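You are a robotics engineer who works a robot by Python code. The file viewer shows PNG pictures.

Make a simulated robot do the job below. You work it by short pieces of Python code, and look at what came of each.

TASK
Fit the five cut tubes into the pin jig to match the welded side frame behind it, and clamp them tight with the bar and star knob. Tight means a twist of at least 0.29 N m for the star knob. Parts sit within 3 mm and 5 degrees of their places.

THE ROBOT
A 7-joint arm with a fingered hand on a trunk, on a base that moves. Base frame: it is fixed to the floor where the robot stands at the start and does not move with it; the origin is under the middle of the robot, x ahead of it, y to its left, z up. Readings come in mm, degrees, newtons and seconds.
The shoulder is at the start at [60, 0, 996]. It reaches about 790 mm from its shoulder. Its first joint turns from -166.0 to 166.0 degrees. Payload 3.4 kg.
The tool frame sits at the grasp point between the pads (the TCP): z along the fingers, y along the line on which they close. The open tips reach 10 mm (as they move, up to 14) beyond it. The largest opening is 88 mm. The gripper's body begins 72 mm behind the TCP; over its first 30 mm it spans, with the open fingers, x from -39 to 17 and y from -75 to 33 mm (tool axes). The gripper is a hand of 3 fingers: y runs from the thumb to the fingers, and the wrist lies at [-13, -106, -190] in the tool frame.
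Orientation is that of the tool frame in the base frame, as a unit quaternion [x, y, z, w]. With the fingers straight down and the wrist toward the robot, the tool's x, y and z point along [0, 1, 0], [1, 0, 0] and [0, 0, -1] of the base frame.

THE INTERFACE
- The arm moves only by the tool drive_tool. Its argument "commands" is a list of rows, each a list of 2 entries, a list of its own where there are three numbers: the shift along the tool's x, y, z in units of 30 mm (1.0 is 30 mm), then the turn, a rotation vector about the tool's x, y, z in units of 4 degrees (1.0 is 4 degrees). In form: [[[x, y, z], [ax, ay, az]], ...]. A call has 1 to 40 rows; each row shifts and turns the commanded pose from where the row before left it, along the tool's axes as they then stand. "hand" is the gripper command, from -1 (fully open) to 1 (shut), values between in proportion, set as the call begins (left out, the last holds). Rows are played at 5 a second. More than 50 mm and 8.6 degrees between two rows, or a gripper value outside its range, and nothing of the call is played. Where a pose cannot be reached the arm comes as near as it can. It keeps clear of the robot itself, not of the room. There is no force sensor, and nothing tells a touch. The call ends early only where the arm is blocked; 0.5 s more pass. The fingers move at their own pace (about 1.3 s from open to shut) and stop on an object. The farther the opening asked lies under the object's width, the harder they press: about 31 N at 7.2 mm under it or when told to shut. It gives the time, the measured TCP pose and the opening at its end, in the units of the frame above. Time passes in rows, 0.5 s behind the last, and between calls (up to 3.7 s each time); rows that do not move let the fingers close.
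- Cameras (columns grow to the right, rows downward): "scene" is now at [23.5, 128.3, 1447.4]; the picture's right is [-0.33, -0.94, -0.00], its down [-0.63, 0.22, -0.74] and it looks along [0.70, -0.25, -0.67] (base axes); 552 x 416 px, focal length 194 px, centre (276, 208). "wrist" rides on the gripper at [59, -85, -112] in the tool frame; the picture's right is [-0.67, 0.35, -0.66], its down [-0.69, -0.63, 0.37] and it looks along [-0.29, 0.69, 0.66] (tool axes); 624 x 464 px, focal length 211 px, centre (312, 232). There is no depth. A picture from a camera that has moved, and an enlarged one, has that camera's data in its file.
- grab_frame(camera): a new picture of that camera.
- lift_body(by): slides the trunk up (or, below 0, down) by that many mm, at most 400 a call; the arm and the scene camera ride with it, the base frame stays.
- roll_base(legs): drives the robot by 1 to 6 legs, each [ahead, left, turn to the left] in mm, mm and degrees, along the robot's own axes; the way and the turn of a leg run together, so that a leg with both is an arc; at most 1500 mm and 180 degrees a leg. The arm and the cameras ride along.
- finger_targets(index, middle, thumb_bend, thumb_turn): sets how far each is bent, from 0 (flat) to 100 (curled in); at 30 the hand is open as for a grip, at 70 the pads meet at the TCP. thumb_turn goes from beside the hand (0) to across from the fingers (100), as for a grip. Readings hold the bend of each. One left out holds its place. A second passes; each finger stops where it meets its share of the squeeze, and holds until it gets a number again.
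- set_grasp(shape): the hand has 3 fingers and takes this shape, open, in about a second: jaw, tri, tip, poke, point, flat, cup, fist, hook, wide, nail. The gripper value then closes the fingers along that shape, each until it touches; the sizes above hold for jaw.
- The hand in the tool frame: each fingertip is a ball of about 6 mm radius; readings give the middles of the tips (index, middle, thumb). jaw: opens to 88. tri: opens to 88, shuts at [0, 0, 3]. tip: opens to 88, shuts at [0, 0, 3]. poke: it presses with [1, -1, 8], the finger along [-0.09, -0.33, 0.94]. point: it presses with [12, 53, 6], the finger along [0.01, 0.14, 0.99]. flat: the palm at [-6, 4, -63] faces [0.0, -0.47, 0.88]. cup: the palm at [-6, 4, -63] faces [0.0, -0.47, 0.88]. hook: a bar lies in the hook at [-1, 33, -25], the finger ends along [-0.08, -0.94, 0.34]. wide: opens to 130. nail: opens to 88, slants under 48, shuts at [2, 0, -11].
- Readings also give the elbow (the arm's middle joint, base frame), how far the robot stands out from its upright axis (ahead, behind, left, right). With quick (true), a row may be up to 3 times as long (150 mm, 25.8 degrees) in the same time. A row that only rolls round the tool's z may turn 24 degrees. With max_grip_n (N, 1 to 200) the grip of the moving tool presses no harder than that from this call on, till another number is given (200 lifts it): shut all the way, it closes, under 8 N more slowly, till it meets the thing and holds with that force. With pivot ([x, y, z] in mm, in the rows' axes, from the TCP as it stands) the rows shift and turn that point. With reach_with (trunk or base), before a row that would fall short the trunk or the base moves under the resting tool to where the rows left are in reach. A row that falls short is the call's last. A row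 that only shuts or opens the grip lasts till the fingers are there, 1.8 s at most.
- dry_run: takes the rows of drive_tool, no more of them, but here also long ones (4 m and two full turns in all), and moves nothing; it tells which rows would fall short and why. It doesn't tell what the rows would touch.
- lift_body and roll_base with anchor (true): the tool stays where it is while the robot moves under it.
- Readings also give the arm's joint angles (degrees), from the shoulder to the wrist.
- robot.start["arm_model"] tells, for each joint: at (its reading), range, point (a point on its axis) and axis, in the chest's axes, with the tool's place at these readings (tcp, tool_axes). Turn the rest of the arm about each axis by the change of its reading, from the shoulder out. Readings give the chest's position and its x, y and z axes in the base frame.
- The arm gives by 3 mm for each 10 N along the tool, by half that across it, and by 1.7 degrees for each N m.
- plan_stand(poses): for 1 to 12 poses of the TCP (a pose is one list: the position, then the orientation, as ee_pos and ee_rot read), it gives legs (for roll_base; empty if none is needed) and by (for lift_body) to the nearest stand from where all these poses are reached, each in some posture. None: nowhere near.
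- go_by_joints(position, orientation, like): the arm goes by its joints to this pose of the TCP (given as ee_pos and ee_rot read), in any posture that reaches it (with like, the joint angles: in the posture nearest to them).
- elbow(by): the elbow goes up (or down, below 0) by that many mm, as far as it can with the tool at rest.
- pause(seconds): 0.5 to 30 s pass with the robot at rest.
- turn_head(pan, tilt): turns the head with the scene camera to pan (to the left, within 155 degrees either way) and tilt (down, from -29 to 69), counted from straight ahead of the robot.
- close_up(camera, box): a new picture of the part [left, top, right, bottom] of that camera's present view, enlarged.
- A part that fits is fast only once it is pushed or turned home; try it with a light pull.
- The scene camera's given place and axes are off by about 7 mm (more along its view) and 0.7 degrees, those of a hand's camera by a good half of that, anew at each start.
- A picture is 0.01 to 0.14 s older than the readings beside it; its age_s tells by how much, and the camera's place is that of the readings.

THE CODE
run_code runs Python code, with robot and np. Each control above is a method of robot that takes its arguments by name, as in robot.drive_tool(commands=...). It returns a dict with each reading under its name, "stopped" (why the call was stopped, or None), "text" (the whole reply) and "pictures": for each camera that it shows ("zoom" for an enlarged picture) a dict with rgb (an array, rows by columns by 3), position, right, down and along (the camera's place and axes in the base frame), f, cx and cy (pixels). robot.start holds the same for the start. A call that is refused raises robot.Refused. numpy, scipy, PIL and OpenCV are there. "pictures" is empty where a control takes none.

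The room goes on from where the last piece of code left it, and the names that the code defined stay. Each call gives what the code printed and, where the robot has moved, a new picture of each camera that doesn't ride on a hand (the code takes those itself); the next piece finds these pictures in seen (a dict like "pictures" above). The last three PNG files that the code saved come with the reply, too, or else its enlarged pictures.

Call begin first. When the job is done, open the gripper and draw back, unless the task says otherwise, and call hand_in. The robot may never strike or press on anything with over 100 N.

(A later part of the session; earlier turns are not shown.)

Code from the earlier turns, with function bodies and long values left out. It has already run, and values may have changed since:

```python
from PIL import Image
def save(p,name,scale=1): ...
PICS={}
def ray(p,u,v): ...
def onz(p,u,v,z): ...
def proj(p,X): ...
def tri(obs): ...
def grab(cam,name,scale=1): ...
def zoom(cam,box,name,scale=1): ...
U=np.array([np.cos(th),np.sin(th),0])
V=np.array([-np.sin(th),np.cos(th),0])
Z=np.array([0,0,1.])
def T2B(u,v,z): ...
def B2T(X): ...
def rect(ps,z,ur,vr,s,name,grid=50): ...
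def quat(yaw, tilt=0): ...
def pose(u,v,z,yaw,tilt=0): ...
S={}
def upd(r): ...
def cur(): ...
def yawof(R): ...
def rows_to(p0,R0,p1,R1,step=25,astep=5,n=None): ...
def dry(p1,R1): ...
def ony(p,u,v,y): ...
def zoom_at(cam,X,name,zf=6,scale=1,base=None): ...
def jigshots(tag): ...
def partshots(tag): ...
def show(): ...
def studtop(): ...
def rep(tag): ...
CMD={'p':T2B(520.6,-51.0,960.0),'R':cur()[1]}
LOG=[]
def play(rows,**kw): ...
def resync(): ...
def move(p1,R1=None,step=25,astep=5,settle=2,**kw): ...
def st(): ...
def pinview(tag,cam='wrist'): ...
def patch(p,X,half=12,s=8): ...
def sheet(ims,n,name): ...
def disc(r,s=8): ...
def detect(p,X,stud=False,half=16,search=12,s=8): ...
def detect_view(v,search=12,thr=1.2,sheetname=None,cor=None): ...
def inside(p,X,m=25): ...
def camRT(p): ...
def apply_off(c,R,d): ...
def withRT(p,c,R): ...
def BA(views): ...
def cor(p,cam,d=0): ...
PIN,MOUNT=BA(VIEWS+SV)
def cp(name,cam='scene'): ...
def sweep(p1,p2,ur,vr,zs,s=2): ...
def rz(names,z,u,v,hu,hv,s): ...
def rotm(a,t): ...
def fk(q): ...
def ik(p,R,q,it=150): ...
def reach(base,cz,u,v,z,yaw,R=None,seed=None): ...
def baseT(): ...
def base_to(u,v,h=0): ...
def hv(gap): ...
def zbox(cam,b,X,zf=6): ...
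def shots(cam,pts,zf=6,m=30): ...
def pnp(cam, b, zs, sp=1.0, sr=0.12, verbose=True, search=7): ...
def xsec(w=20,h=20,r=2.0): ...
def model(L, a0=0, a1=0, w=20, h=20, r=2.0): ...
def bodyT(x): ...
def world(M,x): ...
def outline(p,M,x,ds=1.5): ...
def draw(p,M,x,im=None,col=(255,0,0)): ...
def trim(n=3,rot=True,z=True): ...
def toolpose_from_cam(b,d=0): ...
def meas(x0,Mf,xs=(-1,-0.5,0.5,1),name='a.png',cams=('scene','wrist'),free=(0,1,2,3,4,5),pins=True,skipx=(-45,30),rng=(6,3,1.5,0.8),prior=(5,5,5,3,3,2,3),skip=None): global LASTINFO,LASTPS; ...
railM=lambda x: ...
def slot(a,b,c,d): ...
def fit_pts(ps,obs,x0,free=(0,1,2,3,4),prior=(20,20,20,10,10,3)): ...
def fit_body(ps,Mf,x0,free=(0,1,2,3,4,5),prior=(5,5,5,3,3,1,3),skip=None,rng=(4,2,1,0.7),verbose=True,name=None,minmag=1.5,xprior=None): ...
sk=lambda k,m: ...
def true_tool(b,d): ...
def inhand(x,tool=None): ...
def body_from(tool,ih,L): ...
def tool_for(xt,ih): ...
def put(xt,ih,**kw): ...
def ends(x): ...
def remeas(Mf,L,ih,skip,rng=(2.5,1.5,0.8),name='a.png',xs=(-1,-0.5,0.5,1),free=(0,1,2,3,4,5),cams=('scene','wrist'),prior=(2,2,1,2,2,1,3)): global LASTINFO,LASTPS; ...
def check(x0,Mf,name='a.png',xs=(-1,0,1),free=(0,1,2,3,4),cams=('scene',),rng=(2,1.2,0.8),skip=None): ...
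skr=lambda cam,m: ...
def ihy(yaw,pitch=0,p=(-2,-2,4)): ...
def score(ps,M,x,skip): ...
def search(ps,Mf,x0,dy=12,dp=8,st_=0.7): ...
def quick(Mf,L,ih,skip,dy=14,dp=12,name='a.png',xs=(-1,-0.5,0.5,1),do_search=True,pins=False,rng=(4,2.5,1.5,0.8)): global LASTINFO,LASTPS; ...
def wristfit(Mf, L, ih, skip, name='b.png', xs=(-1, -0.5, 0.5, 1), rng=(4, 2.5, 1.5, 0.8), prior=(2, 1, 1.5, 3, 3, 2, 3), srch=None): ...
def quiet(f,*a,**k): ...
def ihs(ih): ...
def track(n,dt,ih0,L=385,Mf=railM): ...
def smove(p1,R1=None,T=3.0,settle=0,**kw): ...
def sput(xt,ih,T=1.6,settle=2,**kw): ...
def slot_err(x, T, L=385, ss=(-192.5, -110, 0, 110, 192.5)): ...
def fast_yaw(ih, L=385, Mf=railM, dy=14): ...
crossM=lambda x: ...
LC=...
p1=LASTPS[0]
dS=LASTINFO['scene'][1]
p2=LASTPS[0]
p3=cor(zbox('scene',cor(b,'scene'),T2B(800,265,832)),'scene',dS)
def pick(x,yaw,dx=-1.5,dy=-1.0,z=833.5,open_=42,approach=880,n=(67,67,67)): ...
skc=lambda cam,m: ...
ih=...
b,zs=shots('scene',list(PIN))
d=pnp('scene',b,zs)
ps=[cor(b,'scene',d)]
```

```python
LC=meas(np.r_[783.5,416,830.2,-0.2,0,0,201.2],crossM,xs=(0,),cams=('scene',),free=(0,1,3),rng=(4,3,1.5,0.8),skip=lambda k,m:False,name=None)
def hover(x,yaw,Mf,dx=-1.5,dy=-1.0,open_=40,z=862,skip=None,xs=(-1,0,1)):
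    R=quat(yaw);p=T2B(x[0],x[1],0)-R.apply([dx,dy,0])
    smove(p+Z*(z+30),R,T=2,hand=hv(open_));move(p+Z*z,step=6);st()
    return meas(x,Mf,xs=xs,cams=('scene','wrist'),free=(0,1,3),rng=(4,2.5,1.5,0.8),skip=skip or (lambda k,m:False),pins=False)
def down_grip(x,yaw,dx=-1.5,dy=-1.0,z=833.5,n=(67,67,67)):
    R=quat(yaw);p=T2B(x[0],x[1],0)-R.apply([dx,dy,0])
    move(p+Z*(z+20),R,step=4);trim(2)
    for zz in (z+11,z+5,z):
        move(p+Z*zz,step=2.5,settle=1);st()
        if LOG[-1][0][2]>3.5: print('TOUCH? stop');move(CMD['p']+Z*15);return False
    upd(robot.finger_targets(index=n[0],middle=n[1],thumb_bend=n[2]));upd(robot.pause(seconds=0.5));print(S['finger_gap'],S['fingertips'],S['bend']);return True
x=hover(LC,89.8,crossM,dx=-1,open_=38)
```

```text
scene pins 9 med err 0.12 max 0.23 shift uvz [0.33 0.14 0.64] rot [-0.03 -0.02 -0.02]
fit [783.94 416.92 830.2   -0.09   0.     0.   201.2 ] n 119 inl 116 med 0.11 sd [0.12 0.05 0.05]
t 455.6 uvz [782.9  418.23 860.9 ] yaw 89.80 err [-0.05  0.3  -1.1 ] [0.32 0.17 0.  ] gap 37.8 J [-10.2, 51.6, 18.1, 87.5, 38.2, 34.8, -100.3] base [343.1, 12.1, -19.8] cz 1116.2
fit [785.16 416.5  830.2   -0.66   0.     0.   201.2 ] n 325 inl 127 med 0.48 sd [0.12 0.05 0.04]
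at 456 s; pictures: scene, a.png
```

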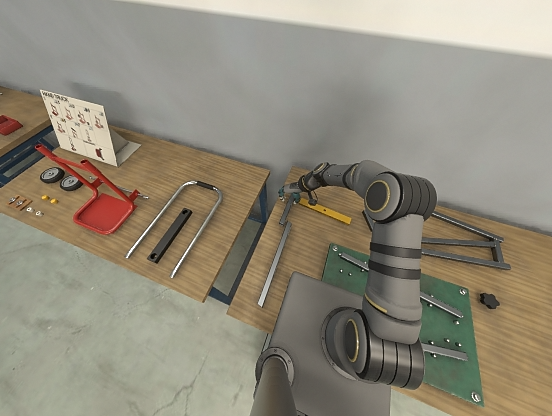

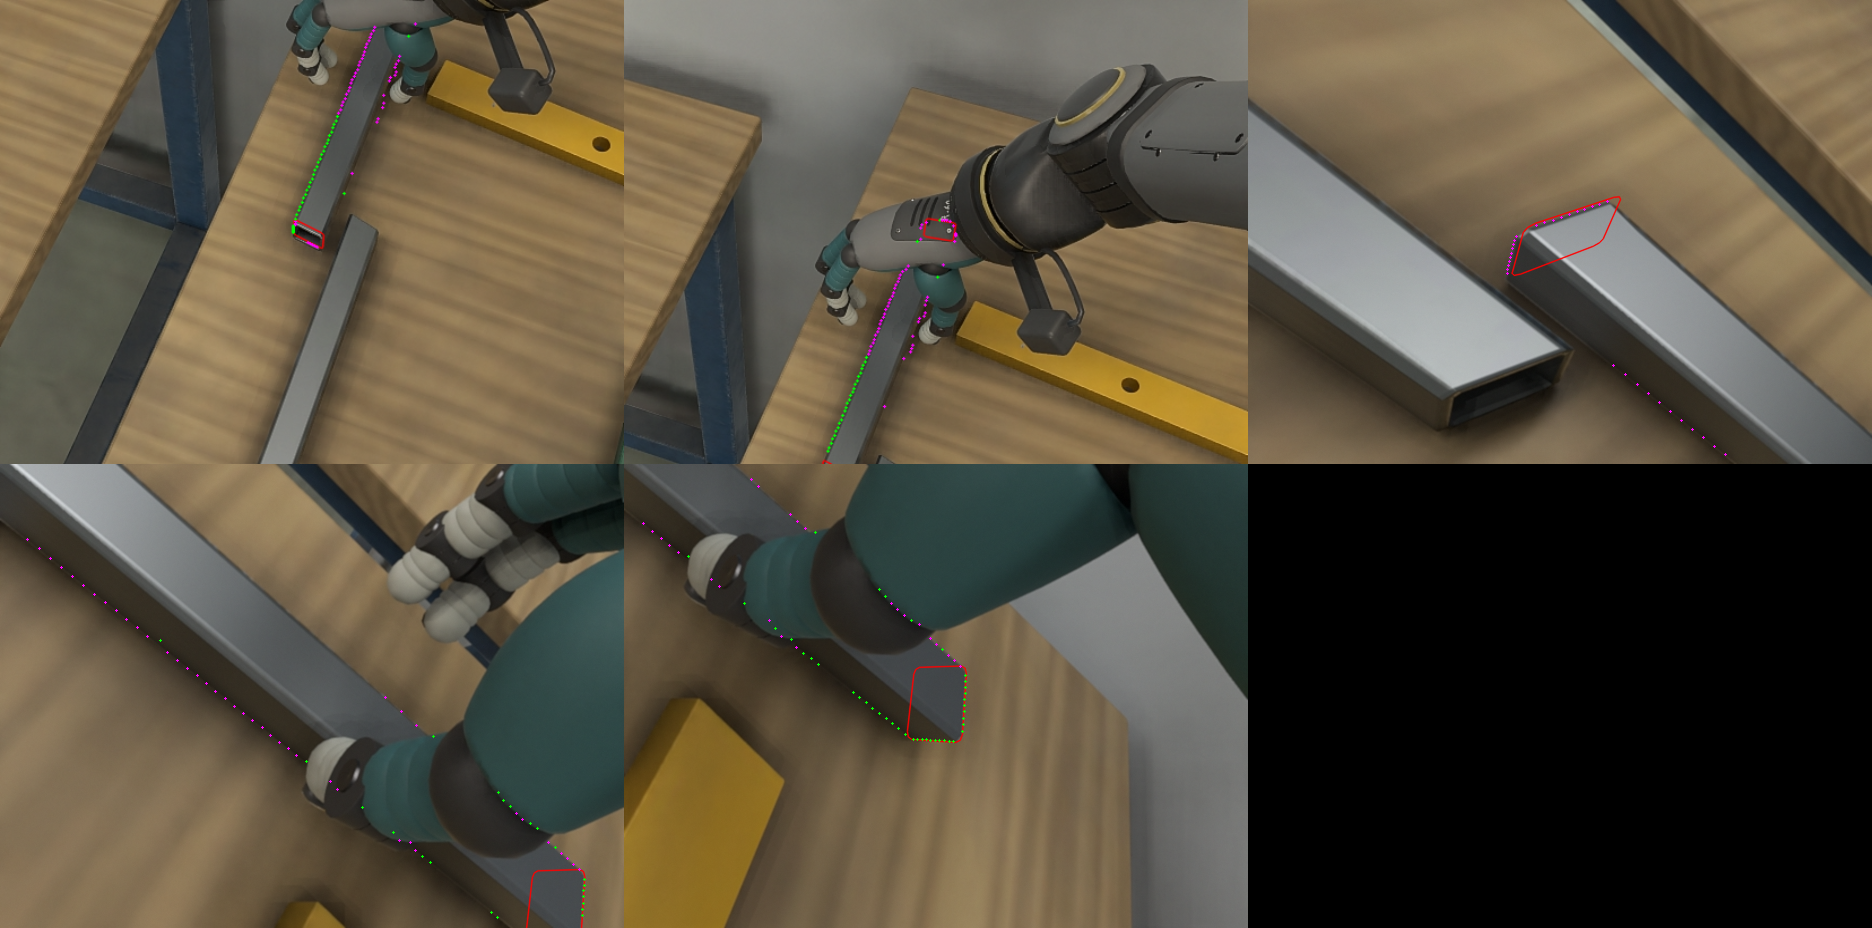

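```python
LC=np.r_[784.3,416.8,830.2,-0.1,0,0,201.2]
if down_grip(LC,89.9,dx=-1):
    smove(CMD['p']+Z*25,T=1.2,settle=2);st()
    ih=ihy(0,0,(-1,-1,3.5))
    for i in range(3):
        x=quick(crossM,201.2,ih,skc,dy=4,dp=4,do_search=(i==0),xs=(-1,0,1));ih=inhand(x);print(ihs(ih),S['finger_gap'],S['bend'])
        if i<2: upd(robot.pause(seconds=2))
```

```text
t 457.9 uvz [783.06 416.27 844.3 ] yaw 89.80 err [-0.24 -1.53 -0.2 ] [-0.06 -0.01 -0.11] gap 37.8 J [-9.7, 54.1, 18.6, 86.9, 38.4, 33.4, -101.9] base [343.1, 12.1, -19.8] cz 1116.1
t 458.8 uvz [784.07 416.73 839.  ] yaw 89.92 err [ 0.76 -1.07  0.5 ] [-0.06 -0.01  0.01] gap 37.8 J [-9.7, 55.2, 18.7, 86.3, 38.3, 33.0, -102.3] base [343.1, 12.1, -19.8] cz 1116.1
t 459.6 uvz [783.58 417.19 833.2 ] yaw 89.92 err [ 0.28 -0.61 -0.3 ] [-0.06 -0.01  0.01] gap 37.8 J [-9.6, 56.1, 18.8, 85.9, 38.3, 32.7, -102.7] base [343.1, 12.1, -19.8] cz 1116.2
12.4 [[4.5, 12.7, 4.9], [-9.7, 12.8, 4.4], [1.7, -14.3, 4.0]] [62.0, 63.0, 68.0, 100.0]
t 463.1 uvz [783.47 416.31 857.  ] yaw 89.92 err [ 0.17 -1.49 -1.5 ] [-0.06 -0.01  0.01] gap 12.4 J [-10.7, 51.8, 17.3, 87.6, 39.5, 34.8, -101.5] base [343.1, 12.1, -19.8] cz 1116.0
[[664.46  -0.8   -0.  ]
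 [654.25  -1.6   -0.8 ]
 [642.86  -1.6   -1.6 ]]
fit [783.8  417.83 851.29  -1.91  -1.43   2.65 201.2 ] n 302 inl 248 med 0.10 sd [0.12 0.07 0.11 0.04 0.06 0.43]
ends [array([683.55, 421.65, 838.8 ]), array([884.58, 414.93, 843.81])]
in hand [-0.9   0.48  5.33] xaxis [-57.24  -1.76  -1.67] tool-cmd [-0.38 -0.48 -1.87] [ 0.05  0.07 -0.05]
[-0.9   0.48  5.33] yaw -1.76 pitch -1.67 12.4 [62.0, 62.0, 68.0, 100.0]
fit [784.29 418.18 851.12  -1.99  -1.48   3.64 201.2 ] n 319 inl 228 med 0.11 sd [0.16 0.08 0.14 0.04 0.07 0.45]
ends [array([684.06, 422.3 , 838.55]), array([885.08, 415.32, 843.74])]
in hand [-1.21  0.67  5.61] xaxis [-57.24  -1.82  -1.72] tool-cmd [-0.2  -0.32 -1.76] [ 0.06  0.07 -0.07]
[-1.21  0.67  5.61] yaw -1.82 pitch -1.72 12.4 [62.0, 62.0, 68.0, 100.0]
fit [784.29 418.21 851.06  -1.99  -1.48   3.82 201.2 ] n 317 inl 229 med 0.11 sd [0.17 0.08 0.14 0.04 0.07 0.46]
ends [array([684.07, 422.37, 838.49]), array([885.08, 415.37, 843.69])]
in hand [-1.21  0.7   5.67] xaxis [-57.24  -1.82  -1.72] tool-cmd [-0.2  -0.32 -1.76] [ 0.06  0.07 -0.07]
[-1.21  0.7   5.67] yaw -1.82 pitch -1.72 12.4 [62.0, 62.0, 68.0, 100.0]
at 467 s; pictures: scene, a.png
```

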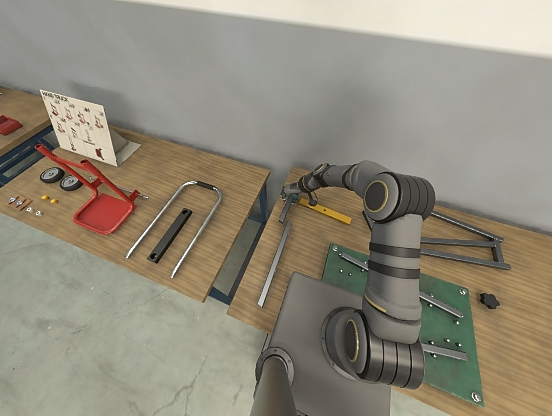

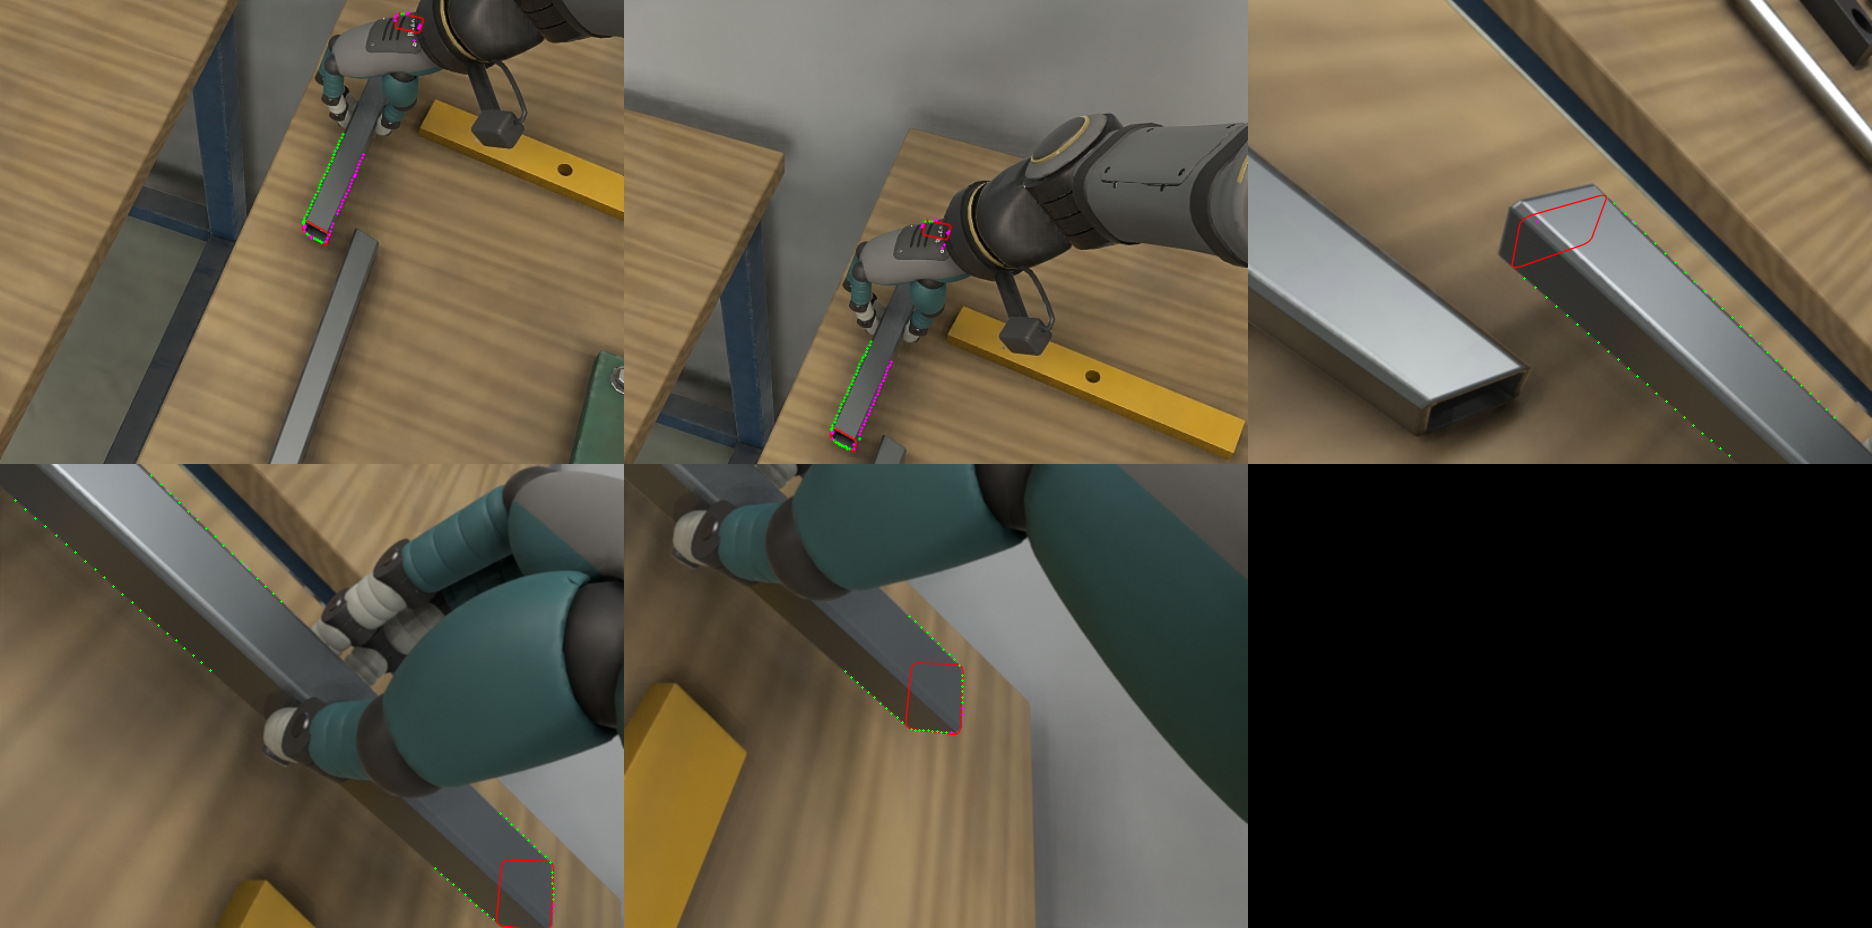

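```python
IH=ih
smove(CMD['p']+Z*100,T=2);smove(T2B(800,250,960),quat(20),T=4);st()
base_to(30,126);base_to(10,20);resync();st()
upd(robot.turn_head(pan=0,tilt=58))
print(dry(T2B(516,158,900),quat(-90))['text'])
smove(T2B(516,165,940),quat(-35),T=3);st()
print(dry(T2B(516,158,900),quat(-90))['text'])
```

```text
t 474.0 uvz [799.79 249.49 960.2 ] yaw 19.99 err [-0.21 -0.51  0.2 ] [ 0.16 -0.2  -0.01] gap 12.4 J [-15.5, 14.9, -3.1, 123.1, 46.0, 7.1, -51.2] base [343.1, 12.1, -19.8] cz 1116.0
base [ 30.9 125.   -0.3] ee-cmd [-0.03 -1.3   0.  ] dyaw -0.01
base [10.6 21.5 -0.2] ee-cmd [-0.05 -3.28  0.9 ] dyaw -0.11
t 479.0 uvz [490.99 143.11 960.9 ] yaw 19.99 err [-0.21 -0.51  0.2 ] [ 0.16 -0.2  -0.01] gap 12.4 J [-15.6, 14.9, -3.1, 123.1, 46.0, 7.1, -51.2] base [17.2, 16.7, -19.7] cz 1115.0
every row is in reach
fingertips at the last pose, as now bent (base frame): [[540.0, -37.0, 893.0], [526.0, -32.0, 894.0], [545.0, -10.0, 894.0]]
t 483.6 uvz [516.83 165.41 939.3 ] yaw -35.12 err [ 0.83  0.41 -0.7 ] [-0.09 -0.07 -0.12] gap 12.4 J [-83.5, 60.9, -73.0, 105.6, 40.8, 35.2, 37.8] base [17.2, 16.7, -19.7] cz 1115.0
every row is in reach
fingertips at the last pose, as now bent (base frame): [[539.0, -37.0, 895.0], [525.0, -32.0, 895.0], [544.0, -10.0, 896.0]]
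at 484 s; pictures: scene
```

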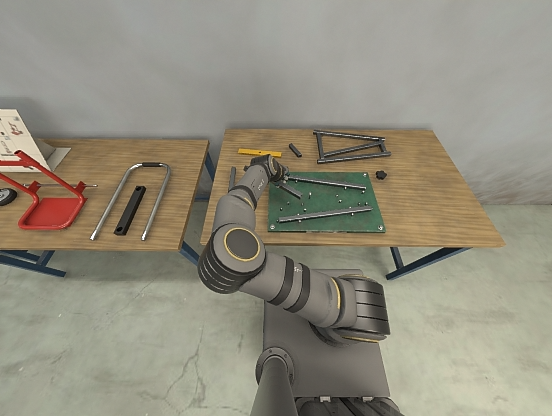

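```python
LEFT=np.array([516.26,143.57,850.2,179.74]);RIGHT=np.array([514.74,-186.6,850.2,179.74])
BIAS=np.zeros(3)
sput([LEFT[0],LEFT[1]+12,920,LEFT[3]],IH,T=3,settle=0);sput([LEFT[0],LEFT[1]+12,882,LEFT[3]],IH,T=1.6,settle=3);st()
skc2=lambda cam,m:(-20<m[0]<20) if cam=='scene' else (-20<m[0]<62)
x=quick(crossM,201.2,ihy(1.8,-1.5,(-0.5,0,4.2)),skc2,dy=2.4,dp=2.4,xs=(-1,0,1),pins=True,rng=(7,5,3,1.5,0.8));ih=inhand(x);print(ihs(ih))
E=slot_err(x,LEFT,ss=(-100,-50,0,50,100))
```

```text
t 489.3 uvz [518.23 156.67 886.1 ] yaw -88.42 err [ 0.95  0.72 -1.64] [-0.08  0.28  0.03] gap 12.4 J [-70.0, 82.9, -76.0, 79.1, 45.7, 73.7, 90.6] base [17.2, 16.7, -19.7] cz 1117.8
scene pins 11 med err 0.09 max 0.41 shift uvz [-0.7  -0.45  0.44] rot [ 0.01 -0.02  0.04]
wrist pins 6 med err 0.05 max 0.11 shift uvz [0.47 0.52 0.18] rot [-0.06  0.07  0.  ]
[[705.41   0.     0.  ]
 [704.47   0.     0.8 ]
 [700.99  -0.8   -0.8 ]]
fit [519.   159.57 882.51 180.15   1.13   2.99 201.2 ] n 380 inl 223 med 0.35 sd [0.12 0.07 0.13 0.05 0.09 0.44]
ends [array([619.77, 159.3 , 874.5 ]), array([418.61, 158.79, 870.55])]
in hand [ 0.74 -2.09  2.42] xaxis [-57.28  -1.33  -0.43] tool-cmd [ 0.97  1.36 -2.96] [-0.12  0.2  -0.01]
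[ 0.74 -2.09  2.42] yaw -1.33 pitch -0.43
   along -2.7 across [-16.2  -15.84 -15.49 -15.13 -14.78] bottom z [874.49 873.5  872.52 871.54 870.56]
at 489 s; pictures: scene, a.png
```

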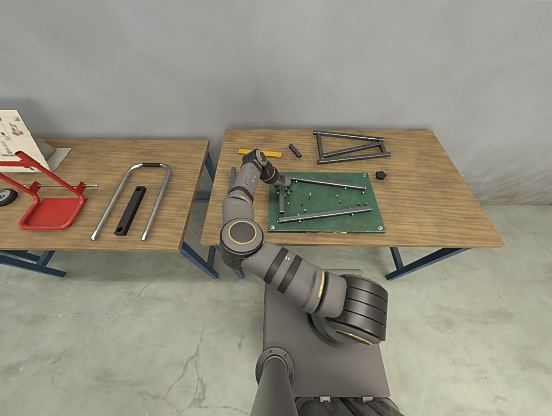

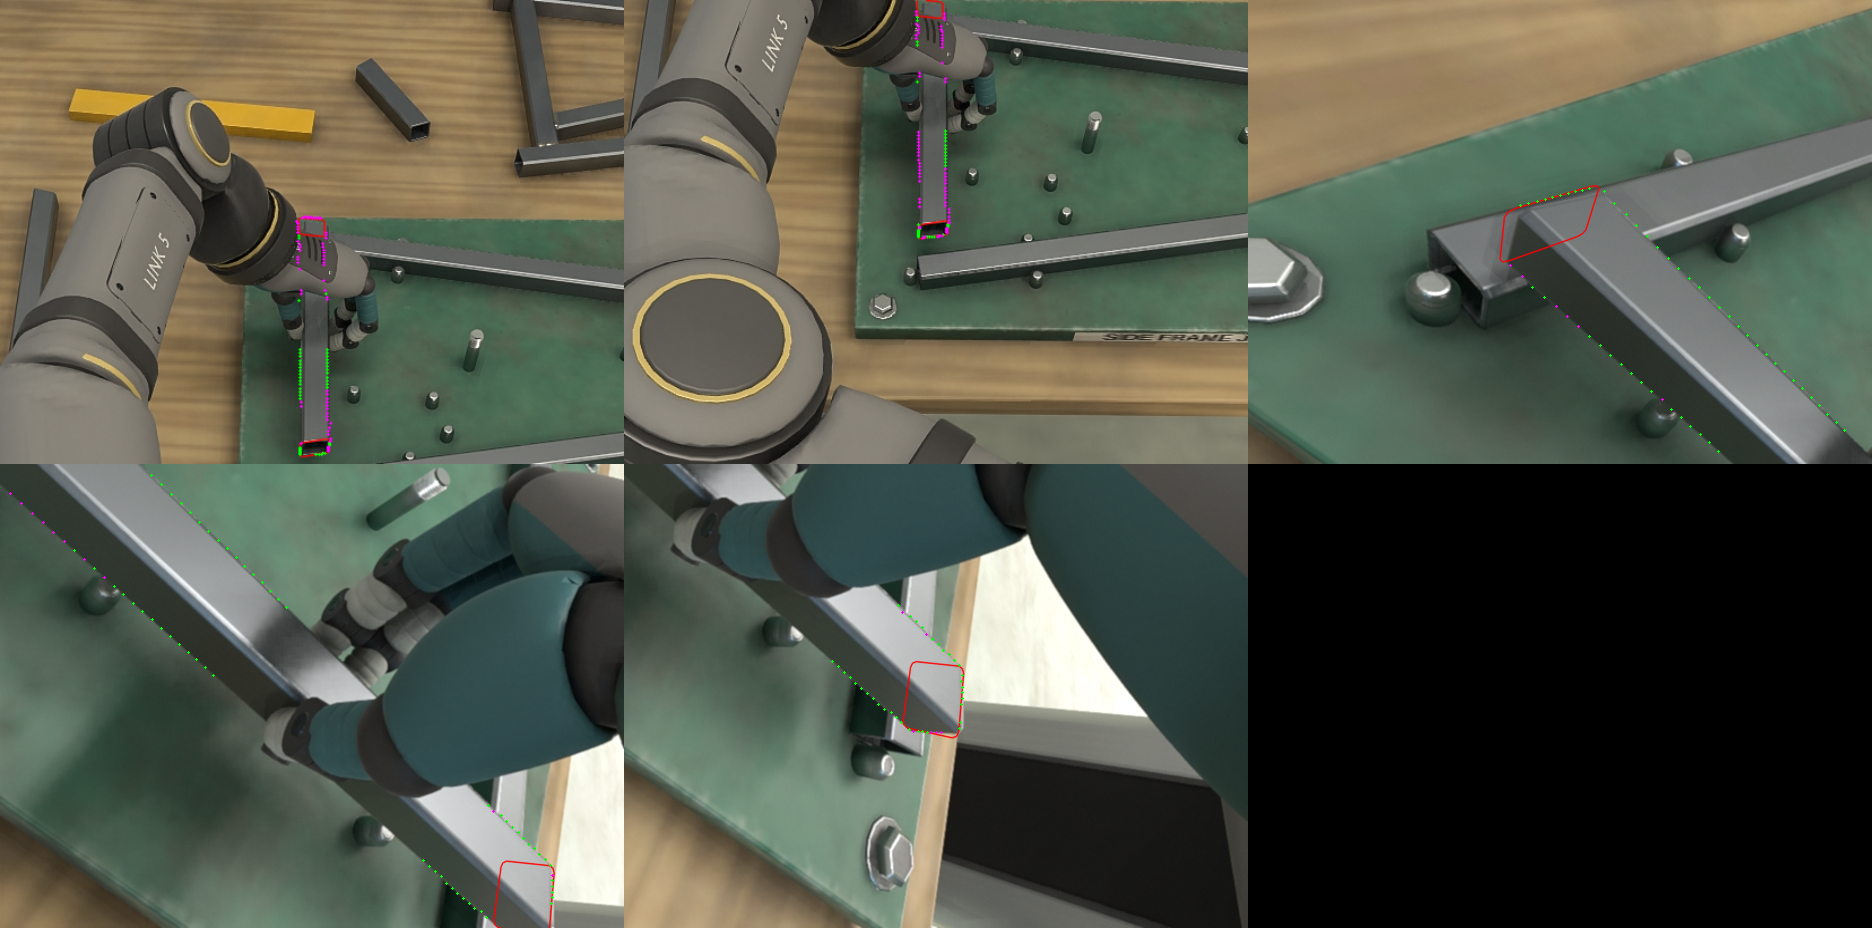

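```python
t9=np.tan(np.radians(9.08));hL=100.6
# body -y (long side) faces the wrist camera
x=fit_pts(LASTPS,[(2,(-hL-9*t9,-9.2,9.4),(1527-1248,211)),(2,(-hL-10*t9,-10,-8),(1510-1248,262)),(4,(hL+9*t9,-9.2,9.4),(957-624,728-464)),(4,(hL-9*t9,9.2,9.4),(962-624,668-464)),(1,(hL+9*t9,-9.2,9.4),(921-624,225)),(1,(hL-9*t9,9.2,9.4),(945-624,222))],np.r_[517,157,881,180,0,0,201.2])
kinds=['scene']*2+['wrist']*3
skc2=lambda cam,m:(m[0]<20) if cam=='scene' else (-20<m[0]<62)
x=fit_body(LASTPS,crossM,x,skip=lambda k,m:skc2(kinds[k],m),rng=(1.5,1.0,0.8),name='a.png',prior=(3,3,1.5,3,3,2));ih=inhand(x);print(ihs(ih));E=slot_err(x,LEFT,ss=(-100,-50,0,50,100))
```

```text
pts [520.3  156.96 879.62 178.55  -1.05   0.   201.2 ] 1.2462717275787345
fit [520.45 157.51 879.73 178.8   -1.14  -3.2  201.2 ] n 293 inl 231 med 0.18 sd [0.11 0.09 0.15 0.06 0.1  0.44]
in hand [2.06 0.16 5.11] xaxis [-57.17  -2.8   -2.62] tool-cmd [ 0.97  1.36 -2.96] [-0.12  0.2  -0.01]
[2.06 0.16 5.11] yaw -2.81 pitch -2.62
   along -4.1 across [-12.88 -13.7  -14.52 -15.34 -16.16] bottom z [867.75 868.75 869.75 870.74 871.74]
at 489 s; pictures: a.png
```

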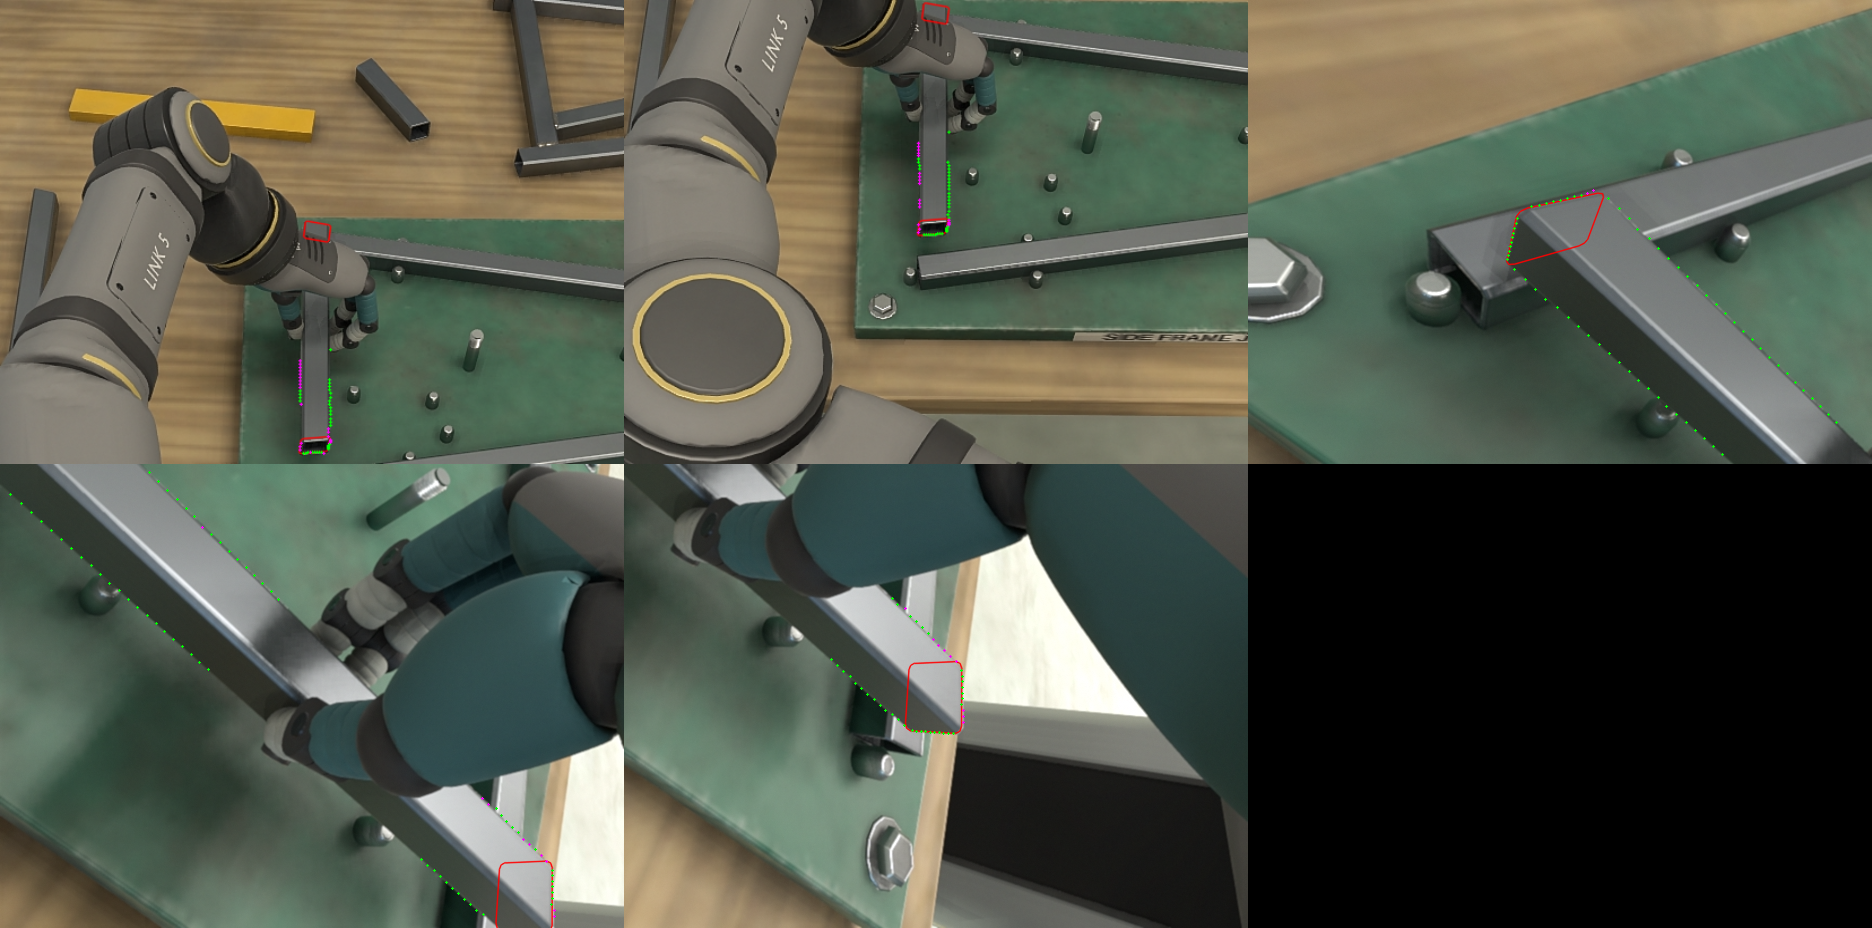

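```python
x[5]=-1.5;IH=inhand(x);BIAS=np.array([0.9,1.0,-2.3])
def mcross(ih,L=201.2,T=LEFT,skip=None,Mf=crossM,rng=(1.5,1.0,0.8),xs=(-1,0,1)):
    x=quick(Mf,L,ih,skip or skc2,do_search=False,xs=xs,pins=True,rng=rng);i2=inhand(x);print(ihs(i2));E=slot_err(x,T,ss=(-L/2,-L/4,0,L/4,L/2));return x,i2,E
sput([LEFT[0],LEFT[1]+12,874,LEFT[3]],IH,T=1.6,settle=2);st()
x,ih,E=mcross(IH)
if abs(x[0]-LEFT[0])<1.5:
    move(CMD['p']-Z*(x[2]-866.7),step=1.5,settle=2);st()
    x,ih,E=mcross(IH)
```

```text
in hand [2.06 0.16 5.11] xaxis [-57.17  -2.8   -2.62] tool-cmd [ 0.97  1.36 -2.96] [-0.12  0.2  -0.01]
t 491.4 uvz [514.42 155.43 878.9 ] yaw -87.84 err [ 1.36  0.96 -2.41] [-0.24  0.15 -0.39] gap 12.4 J [-71.9, 84.0, -75.9, 80.8, 45.2, 72.0, 91.3] base [17.2, 16.7, -19.7] cz 1117.8
scene pins 12 med err 0.09 max 0.44 shift uvz [-0.32 -0.07  0.08] rot [-0.01 -0.01  0.01]
wrist pins 7 med err 0.07 max 0.13 shift uvz [ 0.15 -0.08 -0.21] rot [-0.05  0.11  0.  ]
fit [515.96 156.79 875.37 179.73   0.38   4.81 201.2 ] n 312 inl 245 med 0.16 sd [0.18 0.1  0.16 0.08 0.13 0.32]
ends [array([616.61, 155.47, 866.09]), array([415.42, 156.43, 864.73])]
in hand [ 1.47 -1.13  3.68] xaxis [-57.21  -2.46  -2.02] tool-cmd [ 1.31  1.02 -2.36] [-0.15  0.22 -0.34]
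[ 1.47 -1.13  3.68] yaw -2.46 pitch -2.02
   along 0.4 across [-12.36 -12.37 -12.38 -12.39 -12.4 ] bottom z [866.09 865.75 865.41 865.07 864.73]
t 493.1 uvz [513.21 154.05 871.6 ] yaw -87.84 err [ 0.15 -0.42 -1.04] [-0.24  0.15 -0.39] gap 12.4 J [-71.6, 84.6, -75.2, 80.6, 45.6, 71.3, 91.8] base [17.2, 16.7, -19.7] cz 1117.8
scene pins 12 med err 0.13 max 0.48 shift uvz [-0.42 -0.15  0.33] rot [-0.   -0.01  0.01]
wrist pins 7 med err 0.04 max 0.10 shift uvz [0.71 0.67 0.35] rot [-0.09  0.03 -0.05]
fit [516.24 156.17 867.14 179.68   0.31   5.27 201.2 ] n 304 inl 243 med 0.21 sd [0.17 0.11 0.16 0.08 0.13 0.31]
ends [array([616.89, 154.69, 857.73]), array([415.7 , 155.82, 856.64])]
in hand [ 1.87 -0.99  3.98] xaxis [-57.2   -2.49  -2.14] tool-cmd [ 1.18  0.53 -1.63] [-0.17  0.18 -0.36]
[ 1.87 -0.99  3.98] yaw -2.49 pitch -2.14
   along 0.1 across [-11.57 -11.63 -11.68 -11.74 -11.8 ] bottom z [857.73 857.46 857.19 856.91 856.64]
at 493 s; pictures: scene, a.png
```

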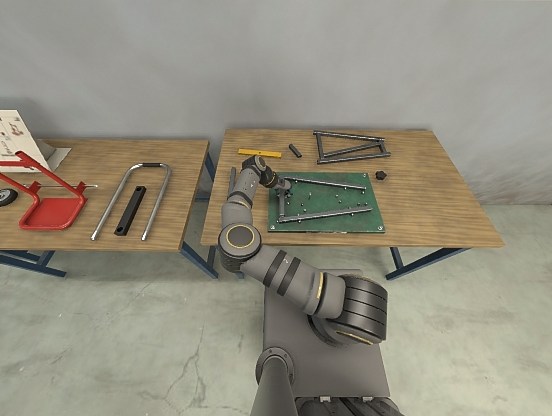

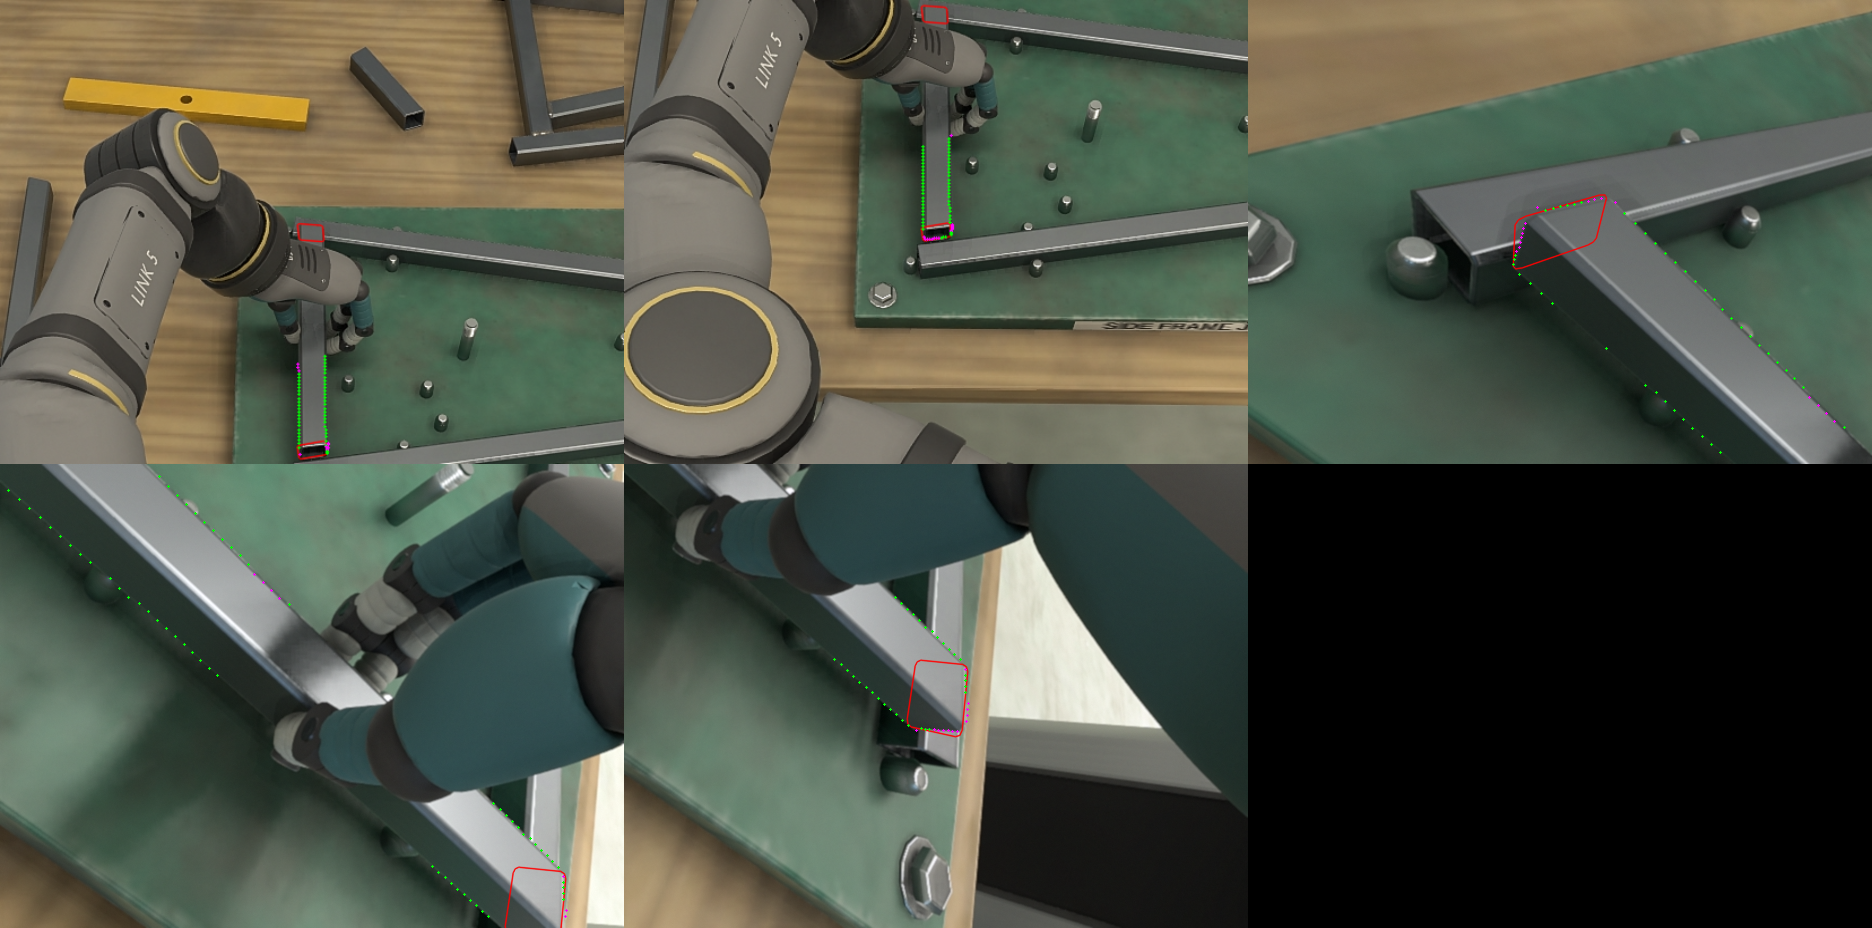

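```python
def refit(x,Mf,skip,T,L,roll=0,rng=(1.5,1.0,0.8),free=(0,1,2,3,4)):
    x=x.copy();x[5]=roll;kinds=['scene' if p['rgb'].shape[1]==552 else 'wrist' for p in LASTPS]
    x=fit_body(LASTPS,Mf,x,free=free,skip=lambda k,m:skip(kinds[k],m),rng=rng,name='a.png',prior=(3,3,1.5,3,3,2));i2=inhand(x);print(ihs(i2));E=slot_err(x,T,ss=(-L/2,-L/4,0,L/4,L/2));return x,i2,E
x,ih,E=refit(x,crossM,skc2,LEFT,201.2)
move(CMD['p']+V*(E[2,1]+0.3)+Z*(866.5-x[2]),step=1.5,settle=2);st()
x,ih,E=mcross(ih);x,ih,E=refit(x,crossM,skc2,LEFT,201.2)
```

```text
fit [516.02 155.49 866.33 179.73   0.35   0.   201.2 ] n 302 inl 205 med 0.18 sd [0.2  0.11 0.17 0.09 0.15]
in hand [ 1.59 -0.29  4.77] xaxis [-57.21  -2.44  -2.1 ] tool-cmd [ 1.18  0.53 -1.63] [-0.17  0.18 -0.36]
[ 1.59 -0.29  4.77] yaw -2.44 pitch -2.10
   along 0.3 across [-11.9  -11.91 -11.92 -11.93 -11.95] bottom z [856.94 856.63 856.33 856.02 855.72]
t 495.2 uvz [511.93 144.79 872.6 ] yaw -87.84 err [-1.13  1.94 -0.21] [-0.02  0.19 -0.38] gap 12.4 J [-71.7, 84.2, -75.0, 82.7, 45.6, 69.9, 90.4] base [17.2, 16.7, -19.7] cz 1117.8
scene pins 12 med err 0.12 max 0.30 shift uvz [-0.33 -0.09  0.05] rot [-0.01 -0.02  0.01]
wrist pins 6 med err 0.01 max 0.09 shift uvz [0.58 1.48 0.92] rot [-0.05  0.09  0.03]
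fit [514.71 146.17 867.23 179.73   0.91   4.73 201.2 ] n 304 inl 211 med 0.23 sd [0.13 0.1  0.15 0.07 0.11 0.38]
ends [array([615.45, 144.87, 858.86]), array([414.28, 145.83, 855.68])]
in hand [ 1.08 -1.12  3.87] xaxis [-57.22  -2.43  -1.58] tool-cmd [ 0.45  2.05 -1.8 ] [-0.15  0.14 -0.36]
[ 1.08 -1.12  3.87] yaw -2.43 pitch -1.58
   along 1.6 across [-1.75 -1.76 -1.77 -1.78 -1.8 ] bottom z [858.86 858.06 857.27 856.47 855.68]
fit [514.82 145.41 866.34 179.48   0.44   0.   201.2 ] n 303 inl 206 med 0.23 sd [0.13 0.1  0.16 0.07 0.11]
in hand [ 1.11 -0.33  4.74] xaxis [-57.2   -2.68  -2.03] tool-cmd [ 0.45  2.05 -1.8 ] [-0.15  0.14 -0.36]
[ 1.11 -0.33  4.74] yaw -2.69 pitch -2.03
   along 1.5 across [-1.38 -1.61 -1.83 -2.06 -2.28] bottom z [857.12 856.73 856.34 855.95 855.56]
at 495 s; pictures: scene, a.png
```

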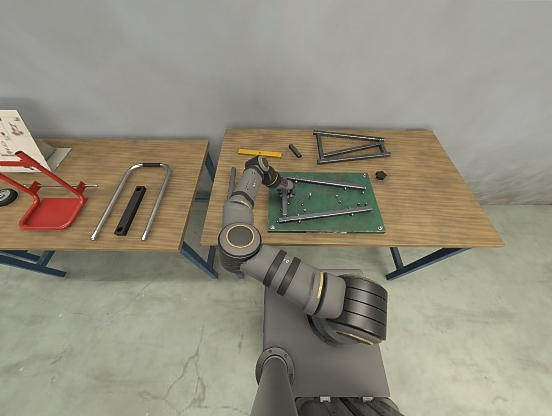

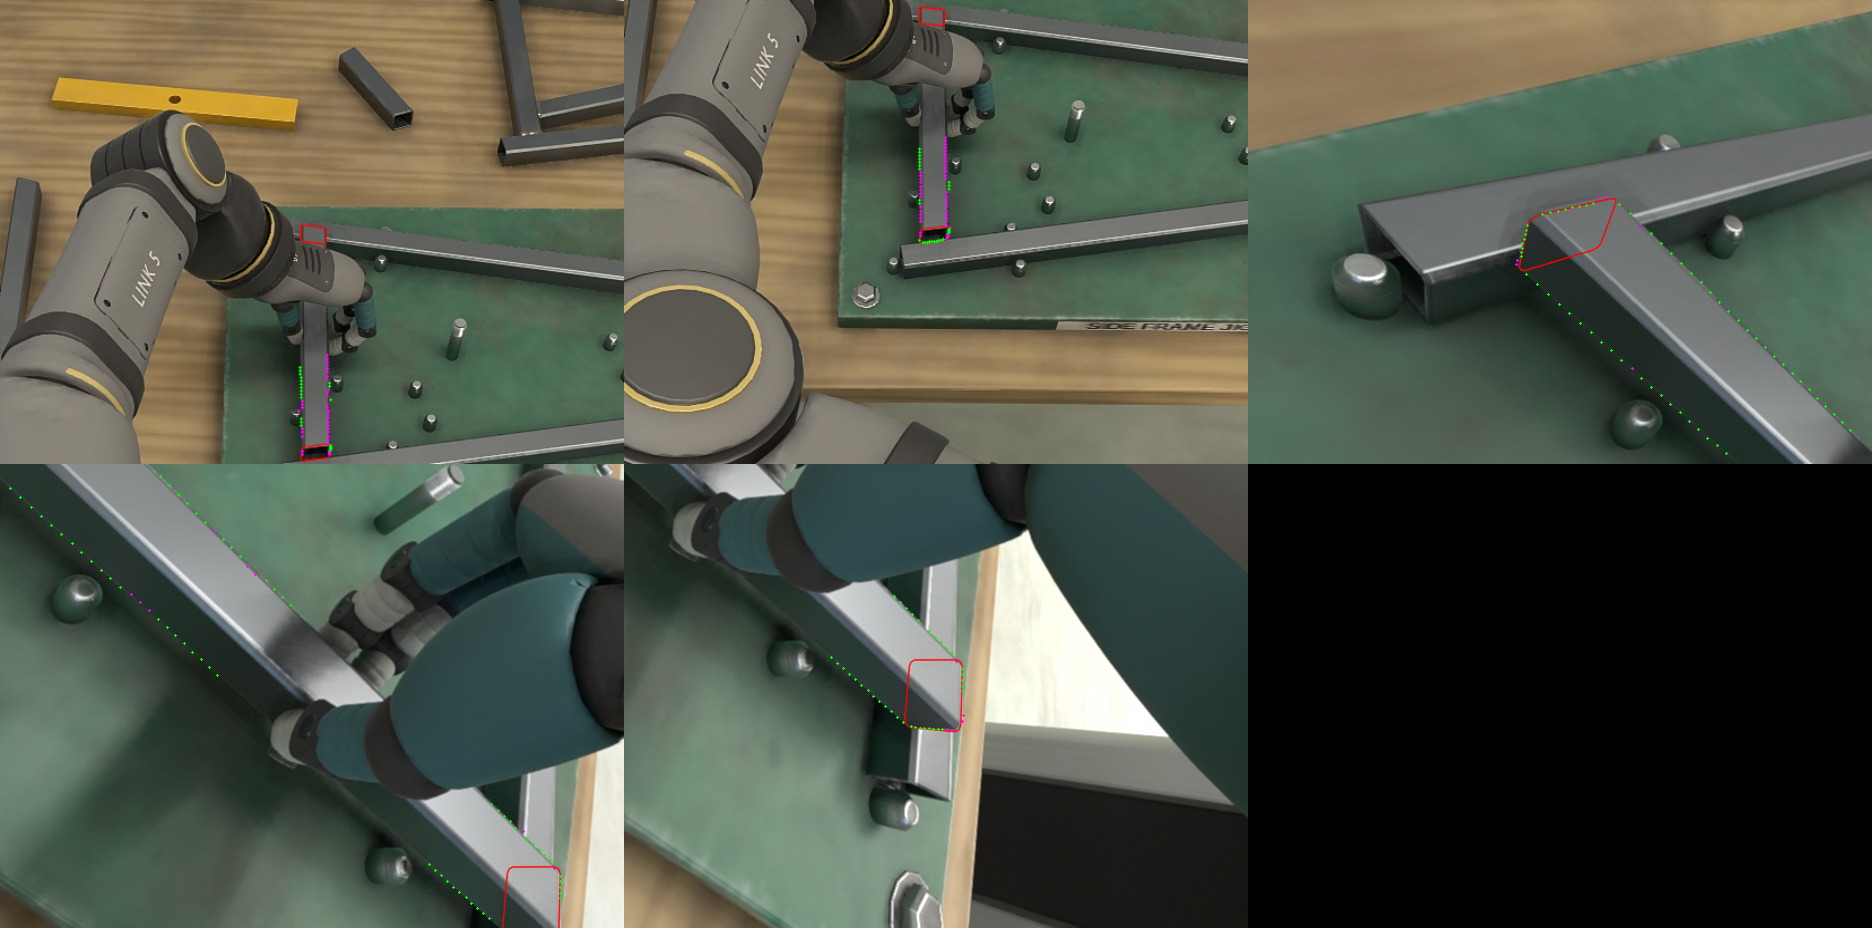

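```python
move(CMD['p']-V*1.3+U*0.7-Z*1.5,step=1,settle=0);move(CMD['p']-Z*7,step=1.2,settle=2);st()
x,ih,E=quiet(mcross,ih);x,ih,E=refit(x,crossM,skc2,LEFT,201.2)
if x[2]<860 and abs(x[4])<1.5:
    move(CMD['p']-Z*(x[2]-849.8),step=1.5,settle=2);st()
    x,ih,E=quiet(mcross,ih);x,ih,E=refit(x,crossM,skc2,LEFT,201.2)
```

```text
t 497.7 uvz [512.47 142.97 863.9 ] yaw -87.84 err [-1.29  1.42 -0.41] [-0.13  0.17 -0.38] gap 12.4 J [-71.2, 84.9, -74.2, 82.4, 45.9, 69.1, 90.7] base [17.2, 16.7, -19.7] cz 1117.8
fit [515.5  143.48 857.98 179.14  -0.59   0.   201.2 ] n 287 inl 185 med 0.17 sd [0.2  0.11 0.17 0.09 0.15]
in hand [ 1.4  -0.34  4.71] xaxis [-57.14  -3.07  -2.99] tool-cmd [ 0.15  1.39 -1.7 ] [-0.16  0.21 -0.35]
[ 1.4  -0.34  4.71] yaw -3.07 pitch -2.99
   along 0.8 across [ 1.15  0.62  0.09 -0.44 -0.97] bottom z [846.95 847.47 847.98 848.5  849.02]
t 499.4 uvz [512.77 142.43 856.1 ] yaw -87.84 err [-1.    0.89 -0.03] [-0.24  0.15 -0.39] gap 12.4 J [-70.9, 85.6, -73.5, 82.0, 46.2, 68.5, 91.2] base [17.2, 16.8, -19.7] cz 1117.8
fit [516.31 143.91 850.65 178.65  -1.1    0.   201.2 ] n 233 inl 165 med 0.15 sd [0.23 0.13 0.18 0.1  0.17]
in hand [ 2.07 -0.82  4.27] xaxis [-57.08  -3.6   -3.43] tool-cmd [ 0.33  1.34 -1.33] [-0.15  0.26 -0.31]
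[ 2.07 -0.82  4.27] yaw -3.61 pitch -3.43
   along -0.0 across [ 1.57  0.61 -0.35 -1.3  -2.26] bottom z [838.71 839.68 840.65 841.62 842.59]
at 499 s; pictures: scene, a.png
```

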